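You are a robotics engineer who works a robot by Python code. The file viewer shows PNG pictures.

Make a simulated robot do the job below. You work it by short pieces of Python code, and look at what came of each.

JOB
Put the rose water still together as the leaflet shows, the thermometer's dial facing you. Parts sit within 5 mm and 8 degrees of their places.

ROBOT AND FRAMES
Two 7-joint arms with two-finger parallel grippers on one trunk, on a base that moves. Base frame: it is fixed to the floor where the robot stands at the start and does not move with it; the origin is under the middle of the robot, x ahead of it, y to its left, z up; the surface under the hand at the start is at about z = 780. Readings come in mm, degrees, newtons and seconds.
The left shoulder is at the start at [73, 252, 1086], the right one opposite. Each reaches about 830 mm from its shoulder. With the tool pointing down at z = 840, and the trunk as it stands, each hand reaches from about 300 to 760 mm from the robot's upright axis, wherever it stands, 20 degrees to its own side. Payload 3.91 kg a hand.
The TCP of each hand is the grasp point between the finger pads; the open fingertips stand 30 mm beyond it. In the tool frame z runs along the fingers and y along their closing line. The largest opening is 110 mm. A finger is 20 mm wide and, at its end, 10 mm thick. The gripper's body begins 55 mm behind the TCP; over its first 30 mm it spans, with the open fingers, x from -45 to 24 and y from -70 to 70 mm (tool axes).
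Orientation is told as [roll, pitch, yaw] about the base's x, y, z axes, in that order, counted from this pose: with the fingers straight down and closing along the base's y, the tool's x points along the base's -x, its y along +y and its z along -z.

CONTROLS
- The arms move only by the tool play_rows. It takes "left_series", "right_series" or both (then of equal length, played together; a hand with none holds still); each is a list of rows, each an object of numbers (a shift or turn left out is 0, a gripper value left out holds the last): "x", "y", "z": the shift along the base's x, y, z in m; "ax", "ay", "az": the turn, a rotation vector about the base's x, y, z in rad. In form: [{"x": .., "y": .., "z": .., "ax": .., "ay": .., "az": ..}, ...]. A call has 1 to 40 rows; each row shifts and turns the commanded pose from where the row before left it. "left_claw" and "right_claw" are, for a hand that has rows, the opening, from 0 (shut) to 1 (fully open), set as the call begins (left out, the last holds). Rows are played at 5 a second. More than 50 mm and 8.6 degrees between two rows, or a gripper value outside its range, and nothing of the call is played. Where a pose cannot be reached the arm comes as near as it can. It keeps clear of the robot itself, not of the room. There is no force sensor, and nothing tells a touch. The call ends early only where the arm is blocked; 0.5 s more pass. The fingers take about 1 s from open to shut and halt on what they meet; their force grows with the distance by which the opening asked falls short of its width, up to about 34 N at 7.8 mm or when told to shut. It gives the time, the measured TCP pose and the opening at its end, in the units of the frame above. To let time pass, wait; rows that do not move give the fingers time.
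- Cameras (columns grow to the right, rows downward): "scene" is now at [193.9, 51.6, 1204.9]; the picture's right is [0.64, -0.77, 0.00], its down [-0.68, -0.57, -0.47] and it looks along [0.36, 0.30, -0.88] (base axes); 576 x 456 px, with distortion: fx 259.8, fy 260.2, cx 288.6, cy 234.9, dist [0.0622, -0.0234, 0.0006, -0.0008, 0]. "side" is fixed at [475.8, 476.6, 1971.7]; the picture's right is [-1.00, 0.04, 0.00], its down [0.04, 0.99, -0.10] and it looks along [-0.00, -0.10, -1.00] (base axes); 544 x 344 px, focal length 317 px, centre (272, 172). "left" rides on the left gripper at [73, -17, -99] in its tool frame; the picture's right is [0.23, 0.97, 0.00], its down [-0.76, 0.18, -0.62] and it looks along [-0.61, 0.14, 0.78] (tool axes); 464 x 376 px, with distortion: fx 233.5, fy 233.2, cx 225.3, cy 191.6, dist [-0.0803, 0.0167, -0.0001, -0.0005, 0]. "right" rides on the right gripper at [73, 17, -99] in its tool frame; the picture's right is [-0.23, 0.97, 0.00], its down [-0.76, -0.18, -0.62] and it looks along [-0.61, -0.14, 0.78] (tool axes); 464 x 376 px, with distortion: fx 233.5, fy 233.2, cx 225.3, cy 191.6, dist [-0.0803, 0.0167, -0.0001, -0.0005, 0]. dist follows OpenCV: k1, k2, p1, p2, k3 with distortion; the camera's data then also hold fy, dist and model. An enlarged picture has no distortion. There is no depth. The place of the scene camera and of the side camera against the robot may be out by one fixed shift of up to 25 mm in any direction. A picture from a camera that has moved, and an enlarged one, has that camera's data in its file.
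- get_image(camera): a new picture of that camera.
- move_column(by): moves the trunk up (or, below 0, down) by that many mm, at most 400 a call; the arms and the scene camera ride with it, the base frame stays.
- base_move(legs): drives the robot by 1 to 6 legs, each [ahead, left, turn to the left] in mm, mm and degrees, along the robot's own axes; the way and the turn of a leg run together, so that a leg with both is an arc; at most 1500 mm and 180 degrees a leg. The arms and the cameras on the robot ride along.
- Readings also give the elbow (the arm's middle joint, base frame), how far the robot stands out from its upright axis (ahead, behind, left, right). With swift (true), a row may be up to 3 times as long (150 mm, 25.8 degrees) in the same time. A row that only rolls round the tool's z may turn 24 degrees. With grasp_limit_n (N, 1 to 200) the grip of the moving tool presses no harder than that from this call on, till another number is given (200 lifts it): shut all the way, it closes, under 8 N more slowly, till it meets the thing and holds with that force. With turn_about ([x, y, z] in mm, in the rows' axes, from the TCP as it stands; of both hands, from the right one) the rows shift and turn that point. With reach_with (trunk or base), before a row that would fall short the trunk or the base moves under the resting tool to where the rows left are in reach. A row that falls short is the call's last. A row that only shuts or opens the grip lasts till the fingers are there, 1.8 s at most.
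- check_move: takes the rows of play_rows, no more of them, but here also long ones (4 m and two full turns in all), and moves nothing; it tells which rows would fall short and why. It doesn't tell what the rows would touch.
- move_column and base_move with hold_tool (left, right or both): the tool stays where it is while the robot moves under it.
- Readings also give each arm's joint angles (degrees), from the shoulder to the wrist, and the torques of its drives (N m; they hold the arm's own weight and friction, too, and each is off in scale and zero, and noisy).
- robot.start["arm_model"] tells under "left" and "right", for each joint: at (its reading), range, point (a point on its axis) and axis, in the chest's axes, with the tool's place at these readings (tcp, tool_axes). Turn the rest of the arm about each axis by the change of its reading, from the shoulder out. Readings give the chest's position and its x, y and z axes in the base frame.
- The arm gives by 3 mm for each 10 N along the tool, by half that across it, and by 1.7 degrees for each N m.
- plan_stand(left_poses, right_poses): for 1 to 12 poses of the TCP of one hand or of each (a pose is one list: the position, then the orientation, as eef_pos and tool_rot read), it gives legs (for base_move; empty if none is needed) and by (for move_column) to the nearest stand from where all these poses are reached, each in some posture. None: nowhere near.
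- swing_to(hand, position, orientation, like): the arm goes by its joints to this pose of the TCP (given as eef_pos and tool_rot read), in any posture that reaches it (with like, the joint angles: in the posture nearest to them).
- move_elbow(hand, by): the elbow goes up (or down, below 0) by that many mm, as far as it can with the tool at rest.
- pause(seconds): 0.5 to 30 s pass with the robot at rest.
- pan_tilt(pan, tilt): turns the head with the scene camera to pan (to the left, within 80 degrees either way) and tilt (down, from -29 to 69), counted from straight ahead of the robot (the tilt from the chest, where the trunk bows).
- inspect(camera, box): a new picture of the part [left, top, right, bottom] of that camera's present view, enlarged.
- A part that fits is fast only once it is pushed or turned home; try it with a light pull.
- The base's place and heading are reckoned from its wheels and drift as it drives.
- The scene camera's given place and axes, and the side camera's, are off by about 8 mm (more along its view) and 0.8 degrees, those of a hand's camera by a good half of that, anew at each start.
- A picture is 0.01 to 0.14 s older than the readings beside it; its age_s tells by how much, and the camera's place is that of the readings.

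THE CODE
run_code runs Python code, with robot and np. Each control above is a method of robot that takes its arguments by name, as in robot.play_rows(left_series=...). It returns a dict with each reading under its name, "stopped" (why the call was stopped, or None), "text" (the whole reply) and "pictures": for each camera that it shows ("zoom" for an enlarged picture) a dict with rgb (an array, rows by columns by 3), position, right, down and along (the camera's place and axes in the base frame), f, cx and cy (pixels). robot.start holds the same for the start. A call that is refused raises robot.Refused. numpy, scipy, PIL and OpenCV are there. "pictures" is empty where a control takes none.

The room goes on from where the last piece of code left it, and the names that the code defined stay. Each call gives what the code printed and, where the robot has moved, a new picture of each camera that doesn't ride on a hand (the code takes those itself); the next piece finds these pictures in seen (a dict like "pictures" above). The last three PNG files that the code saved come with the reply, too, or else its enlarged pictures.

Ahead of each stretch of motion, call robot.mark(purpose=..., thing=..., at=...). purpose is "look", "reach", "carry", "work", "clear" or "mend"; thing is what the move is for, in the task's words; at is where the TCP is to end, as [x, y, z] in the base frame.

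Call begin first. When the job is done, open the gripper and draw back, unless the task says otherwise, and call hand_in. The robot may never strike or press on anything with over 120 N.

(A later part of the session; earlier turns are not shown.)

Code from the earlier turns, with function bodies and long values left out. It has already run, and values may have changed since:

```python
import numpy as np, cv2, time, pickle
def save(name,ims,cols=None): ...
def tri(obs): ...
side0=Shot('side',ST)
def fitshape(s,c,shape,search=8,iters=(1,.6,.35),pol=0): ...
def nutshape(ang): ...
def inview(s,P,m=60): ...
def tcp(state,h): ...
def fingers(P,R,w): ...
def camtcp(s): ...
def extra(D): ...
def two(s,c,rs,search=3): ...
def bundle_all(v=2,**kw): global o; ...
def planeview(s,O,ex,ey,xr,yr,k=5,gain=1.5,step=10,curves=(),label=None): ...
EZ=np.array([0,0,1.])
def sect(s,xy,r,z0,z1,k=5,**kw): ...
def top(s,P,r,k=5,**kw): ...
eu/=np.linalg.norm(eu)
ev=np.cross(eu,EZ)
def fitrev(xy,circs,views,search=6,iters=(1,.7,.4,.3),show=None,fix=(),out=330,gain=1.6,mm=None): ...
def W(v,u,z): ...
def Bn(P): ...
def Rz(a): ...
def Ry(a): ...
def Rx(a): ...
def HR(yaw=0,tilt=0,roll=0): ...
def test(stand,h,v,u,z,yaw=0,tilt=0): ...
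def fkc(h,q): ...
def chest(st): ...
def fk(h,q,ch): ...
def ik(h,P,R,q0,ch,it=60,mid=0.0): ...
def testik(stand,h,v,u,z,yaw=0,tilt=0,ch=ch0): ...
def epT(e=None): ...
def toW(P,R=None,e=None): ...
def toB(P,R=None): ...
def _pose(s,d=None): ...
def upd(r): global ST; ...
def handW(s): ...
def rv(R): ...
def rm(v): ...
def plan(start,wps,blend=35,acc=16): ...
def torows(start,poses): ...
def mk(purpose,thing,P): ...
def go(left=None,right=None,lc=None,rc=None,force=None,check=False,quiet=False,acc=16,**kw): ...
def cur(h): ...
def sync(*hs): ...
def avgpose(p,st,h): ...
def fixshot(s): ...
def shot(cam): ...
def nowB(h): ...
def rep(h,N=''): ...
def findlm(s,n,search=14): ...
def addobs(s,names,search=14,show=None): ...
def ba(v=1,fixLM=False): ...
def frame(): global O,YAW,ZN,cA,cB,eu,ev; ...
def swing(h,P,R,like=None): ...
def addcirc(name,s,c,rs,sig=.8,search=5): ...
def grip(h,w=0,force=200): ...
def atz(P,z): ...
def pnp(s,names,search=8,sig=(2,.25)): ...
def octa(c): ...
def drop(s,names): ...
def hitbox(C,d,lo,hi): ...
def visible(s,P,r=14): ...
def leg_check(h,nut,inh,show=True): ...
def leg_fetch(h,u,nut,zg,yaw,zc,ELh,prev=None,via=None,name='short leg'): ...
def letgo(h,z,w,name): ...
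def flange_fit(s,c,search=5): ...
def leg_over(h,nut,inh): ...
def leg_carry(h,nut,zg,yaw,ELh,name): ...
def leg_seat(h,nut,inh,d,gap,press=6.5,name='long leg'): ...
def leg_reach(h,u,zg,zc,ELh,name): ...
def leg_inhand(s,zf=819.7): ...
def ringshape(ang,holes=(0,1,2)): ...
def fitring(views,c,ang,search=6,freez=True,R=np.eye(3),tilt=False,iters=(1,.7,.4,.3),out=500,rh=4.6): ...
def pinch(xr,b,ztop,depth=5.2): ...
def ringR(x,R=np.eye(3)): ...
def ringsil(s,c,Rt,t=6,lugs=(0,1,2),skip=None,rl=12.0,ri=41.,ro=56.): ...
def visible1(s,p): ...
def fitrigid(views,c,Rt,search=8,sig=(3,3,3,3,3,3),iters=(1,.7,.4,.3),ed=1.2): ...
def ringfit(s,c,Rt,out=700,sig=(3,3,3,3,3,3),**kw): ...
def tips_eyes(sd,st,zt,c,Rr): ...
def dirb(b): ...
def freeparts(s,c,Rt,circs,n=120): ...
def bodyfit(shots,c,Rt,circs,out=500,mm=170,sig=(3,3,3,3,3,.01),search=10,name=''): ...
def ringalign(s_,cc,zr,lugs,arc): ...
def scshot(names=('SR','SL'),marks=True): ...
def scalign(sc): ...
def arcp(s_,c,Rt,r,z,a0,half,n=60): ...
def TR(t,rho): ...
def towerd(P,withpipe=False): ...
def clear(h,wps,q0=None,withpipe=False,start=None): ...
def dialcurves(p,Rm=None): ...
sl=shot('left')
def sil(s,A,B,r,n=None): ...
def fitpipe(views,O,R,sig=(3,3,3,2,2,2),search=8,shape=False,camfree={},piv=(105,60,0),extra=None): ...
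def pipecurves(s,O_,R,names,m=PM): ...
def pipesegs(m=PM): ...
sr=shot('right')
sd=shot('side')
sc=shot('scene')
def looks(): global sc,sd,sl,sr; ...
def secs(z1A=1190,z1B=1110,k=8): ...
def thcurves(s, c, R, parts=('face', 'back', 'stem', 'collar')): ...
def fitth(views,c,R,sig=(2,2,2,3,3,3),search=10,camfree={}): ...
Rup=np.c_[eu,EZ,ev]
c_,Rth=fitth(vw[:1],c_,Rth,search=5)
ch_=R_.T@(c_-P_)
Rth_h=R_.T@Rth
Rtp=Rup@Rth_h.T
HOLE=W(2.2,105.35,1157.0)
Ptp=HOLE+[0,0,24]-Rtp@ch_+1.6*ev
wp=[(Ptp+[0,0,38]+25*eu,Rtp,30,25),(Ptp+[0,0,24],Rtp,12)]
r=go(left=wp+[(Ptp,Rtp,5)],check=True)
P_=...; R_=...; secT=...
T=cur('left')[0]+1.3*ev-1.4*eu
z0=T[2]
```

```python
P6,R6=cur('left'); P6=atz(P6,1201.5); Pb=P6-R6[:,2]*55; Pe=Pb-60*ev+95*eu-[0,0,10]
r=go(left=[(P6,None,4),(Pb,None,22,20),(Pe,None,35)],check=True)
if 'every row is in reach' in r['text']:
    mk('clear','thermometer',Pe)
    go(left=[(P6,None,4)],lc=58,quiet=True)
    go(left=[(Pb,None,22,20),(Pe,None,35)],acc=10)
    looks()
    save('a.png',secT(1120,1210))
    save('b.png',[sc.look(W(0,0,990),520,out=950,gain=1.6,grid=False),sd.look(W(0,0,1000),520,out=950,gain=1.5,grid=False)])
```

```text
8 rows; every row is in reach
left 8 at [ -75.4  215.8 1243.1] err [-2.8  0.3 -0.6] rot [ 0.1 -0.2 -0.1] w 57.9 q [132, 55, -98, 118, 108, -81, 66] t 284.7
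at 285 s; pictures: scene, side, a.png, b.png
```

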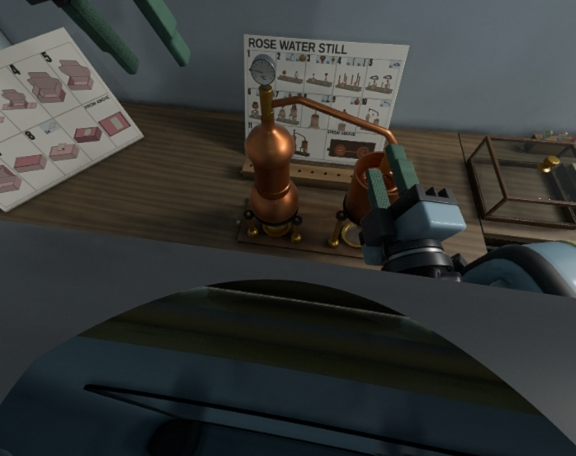

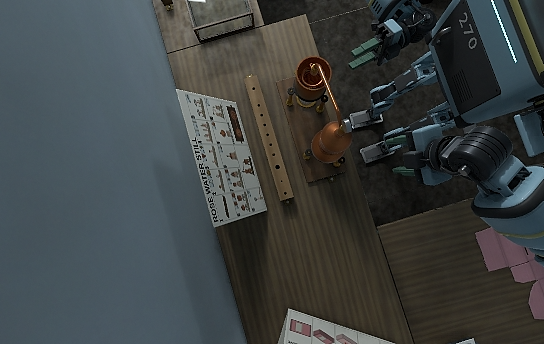

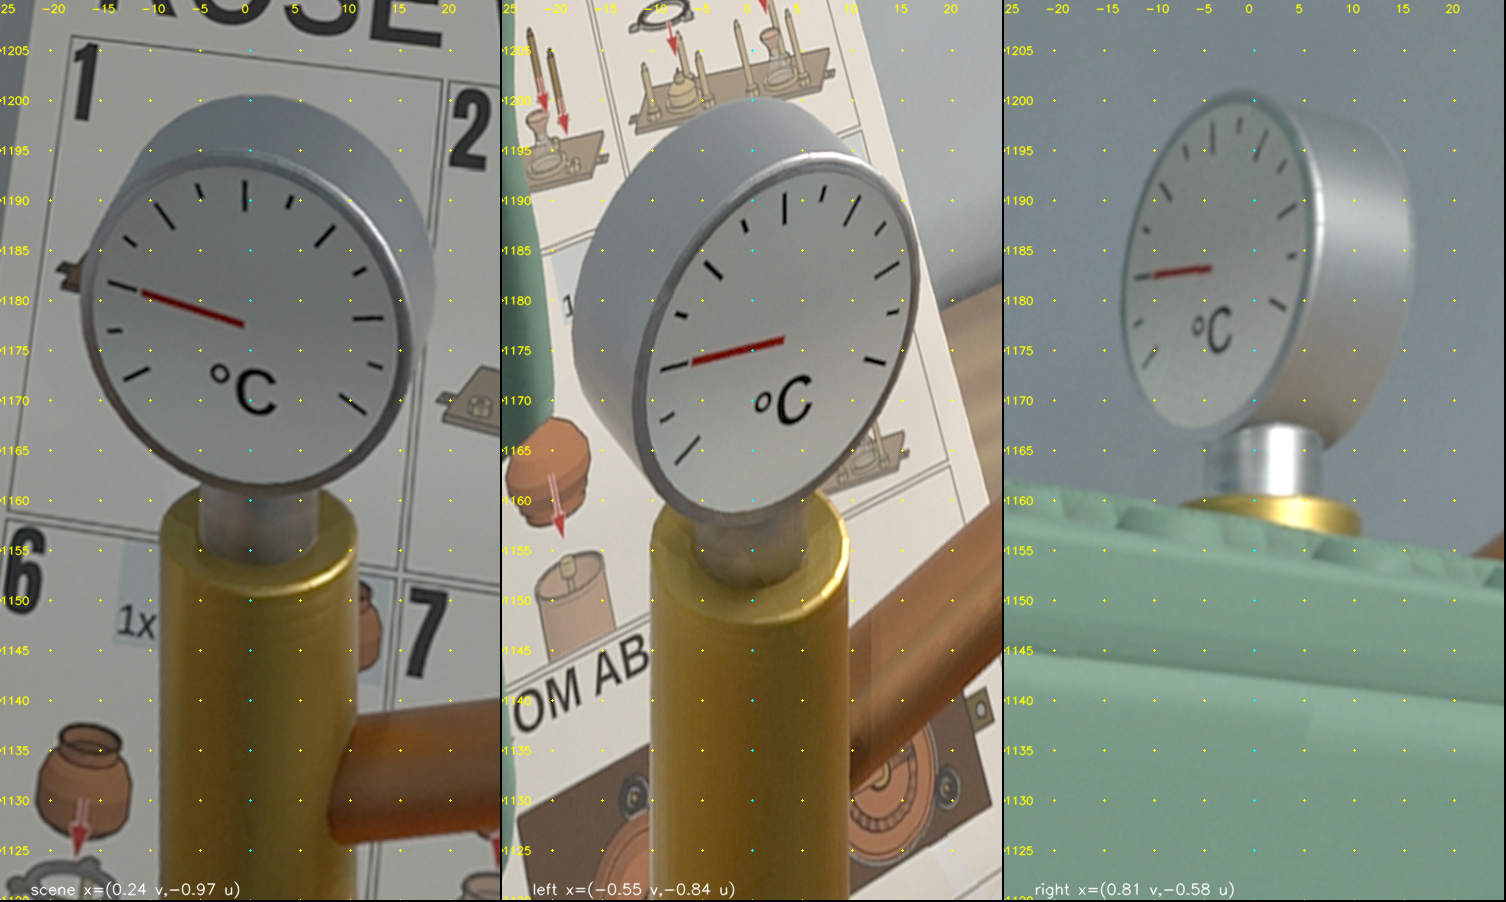

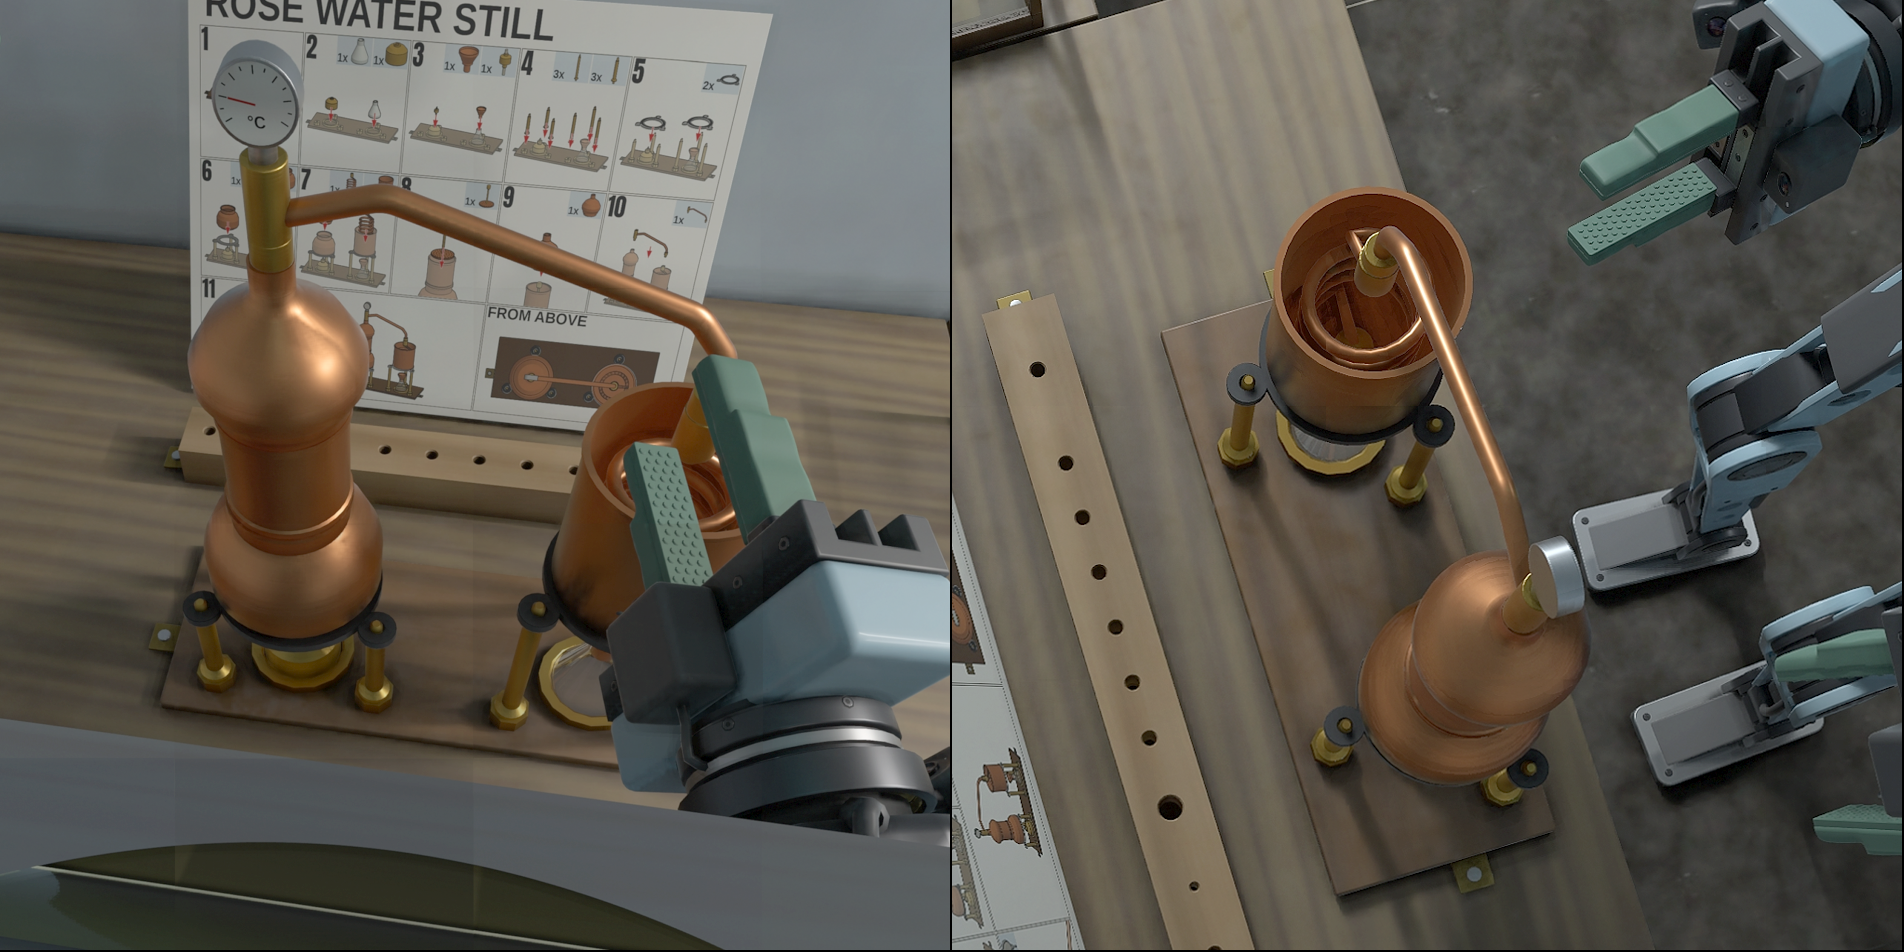

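```python
cF,RF=fitth([(sl,('face',))],W(2.2,105.3,1181),Rup,search=10)
print(Bn(cF),'rot about v,u,z',[round(float(np.degrees(rv(RF@Rup.T))@a),2) for a in (ev,eu,EZ)])
a0=robot.start['pictures']['side']['rgb'] if 'side' in robot.start['pictures'] else side0.raw
save('a.png',[cv2.resize(a0,None,fx=1.75,fy=1.75,interpolation=cv2.INTER_CUBIC),cv2.resize(sd.raw,None,fx=1.75,fy=1.75,interpolation=cv2.INTER_CUBIC)])
save('b.png',[sl.look(cF,60,out=500,gain=1.5,grid=False,curves=thcurves(sl,cF,RF,('face',))),sr.look(W(0,-105,960),260,out=700,gain=1.7,grid=False),sc.look(W(0,0,850),380,out=700,asp=.7,gain=1.9,grid=False)][:2])
save('c.png',[sc.look(W(0,0,850),380,out=1100,asp=.6,gain=1.9,grid=False)])
```

```text
x [ 3.71  4.09 -5.87 -0.42  0.12  0.04] 
sd [0.41 0.5  0.57 0.42 0.37 2.95] cost 26.6
[  -3.67  109.01 1185.09] rot about v,u,z [0.04, -0.42, 0.12]
at 285 s; pictures: a.png, b.png, c.png
```

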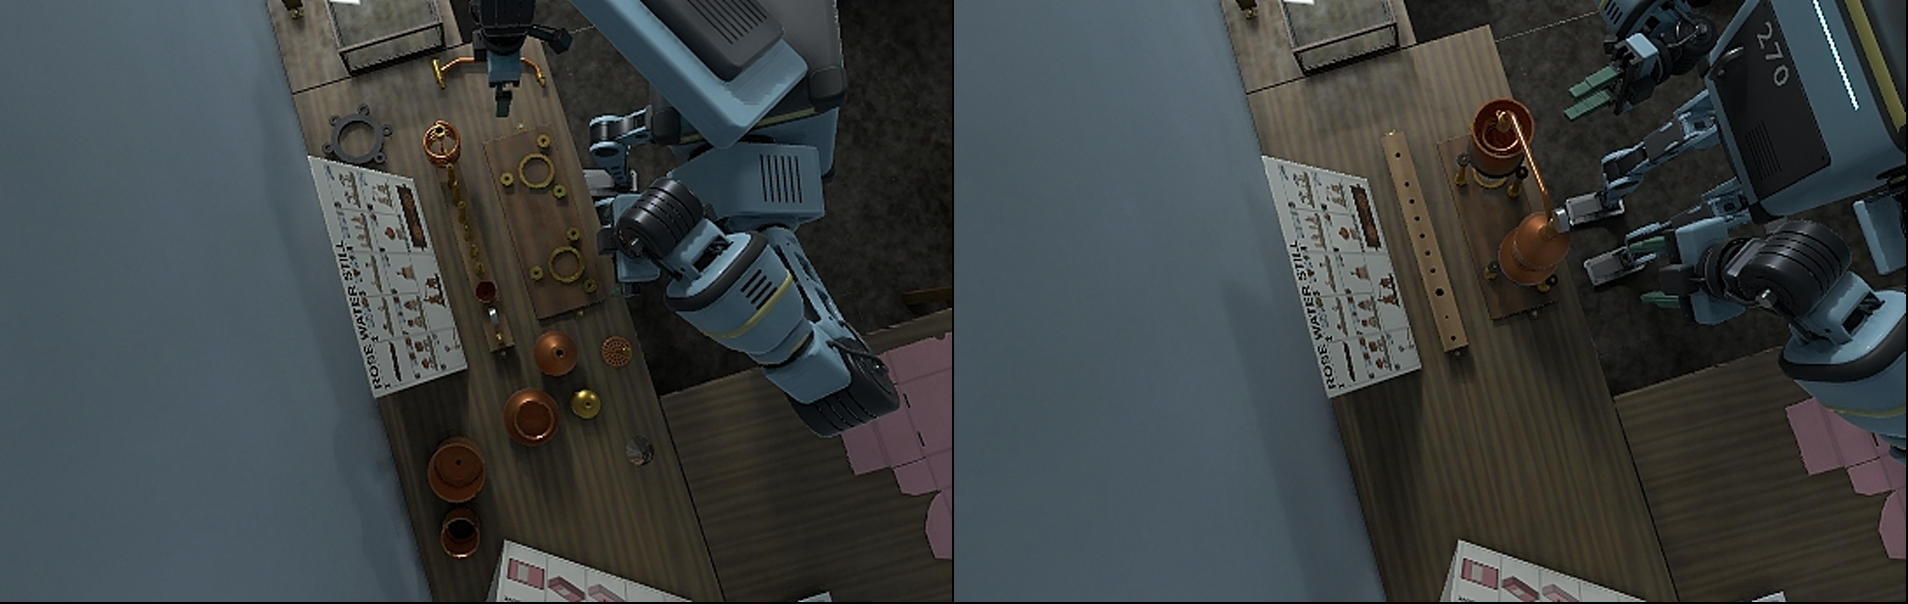

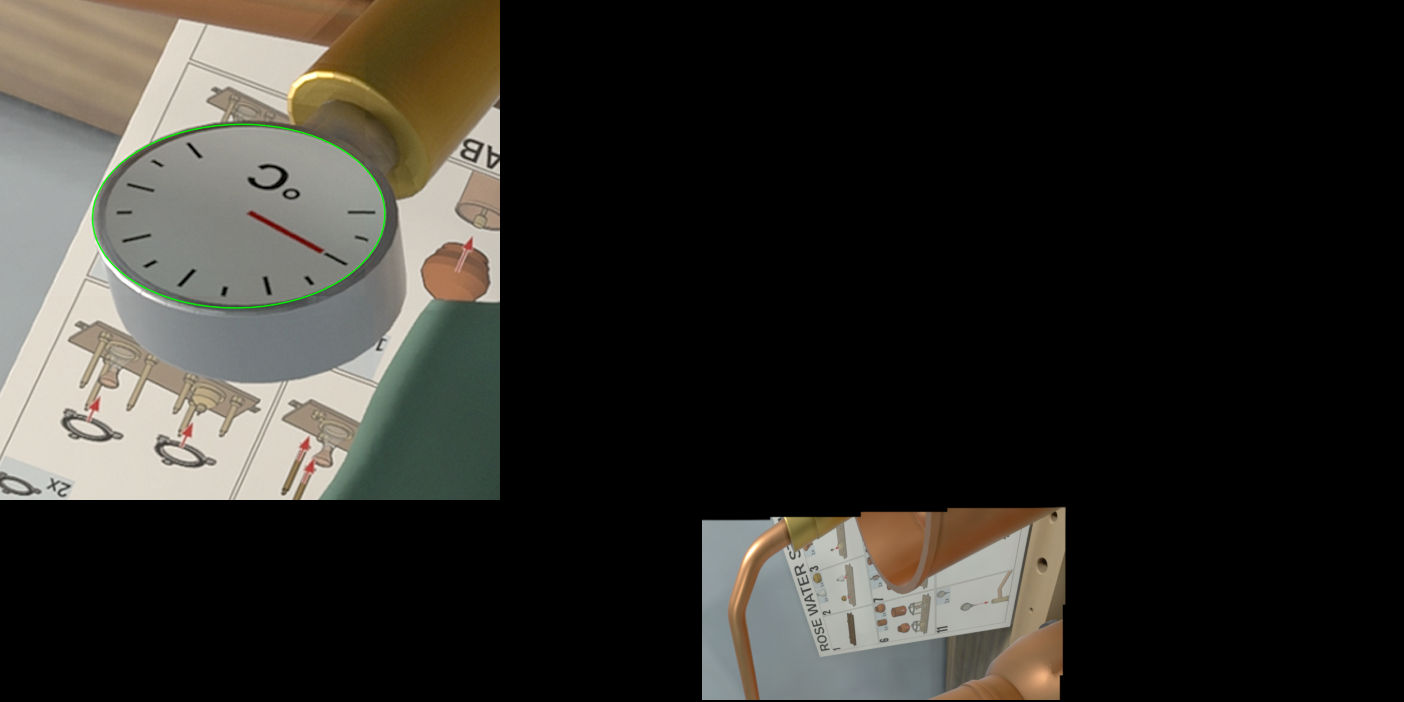

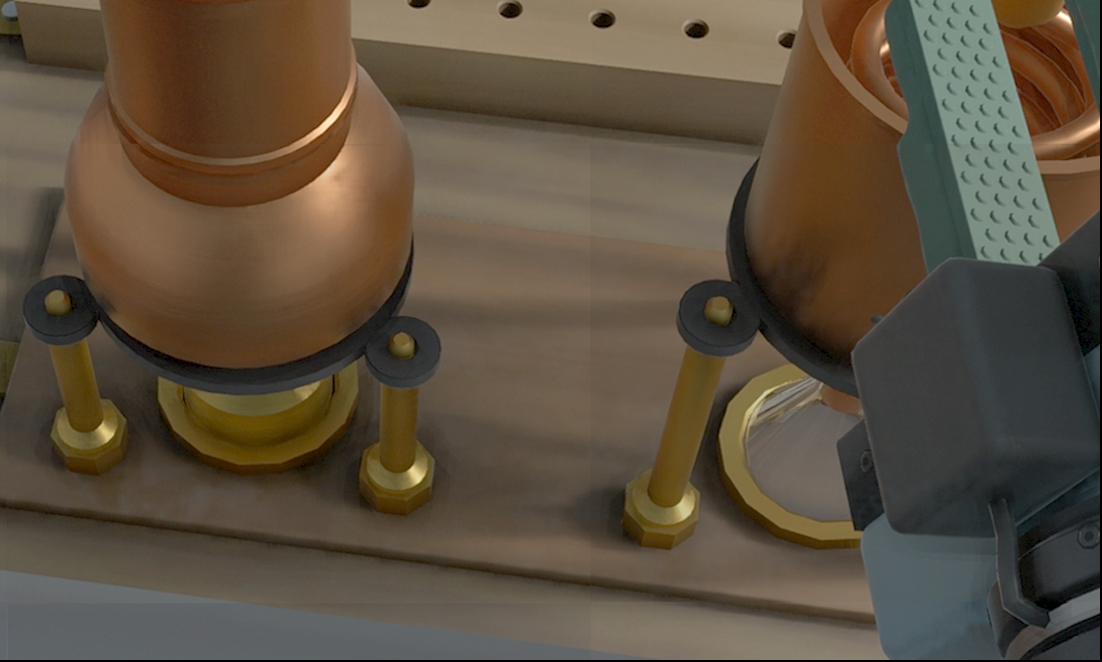

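Request:
hand_in()

```text
Handed in.
```

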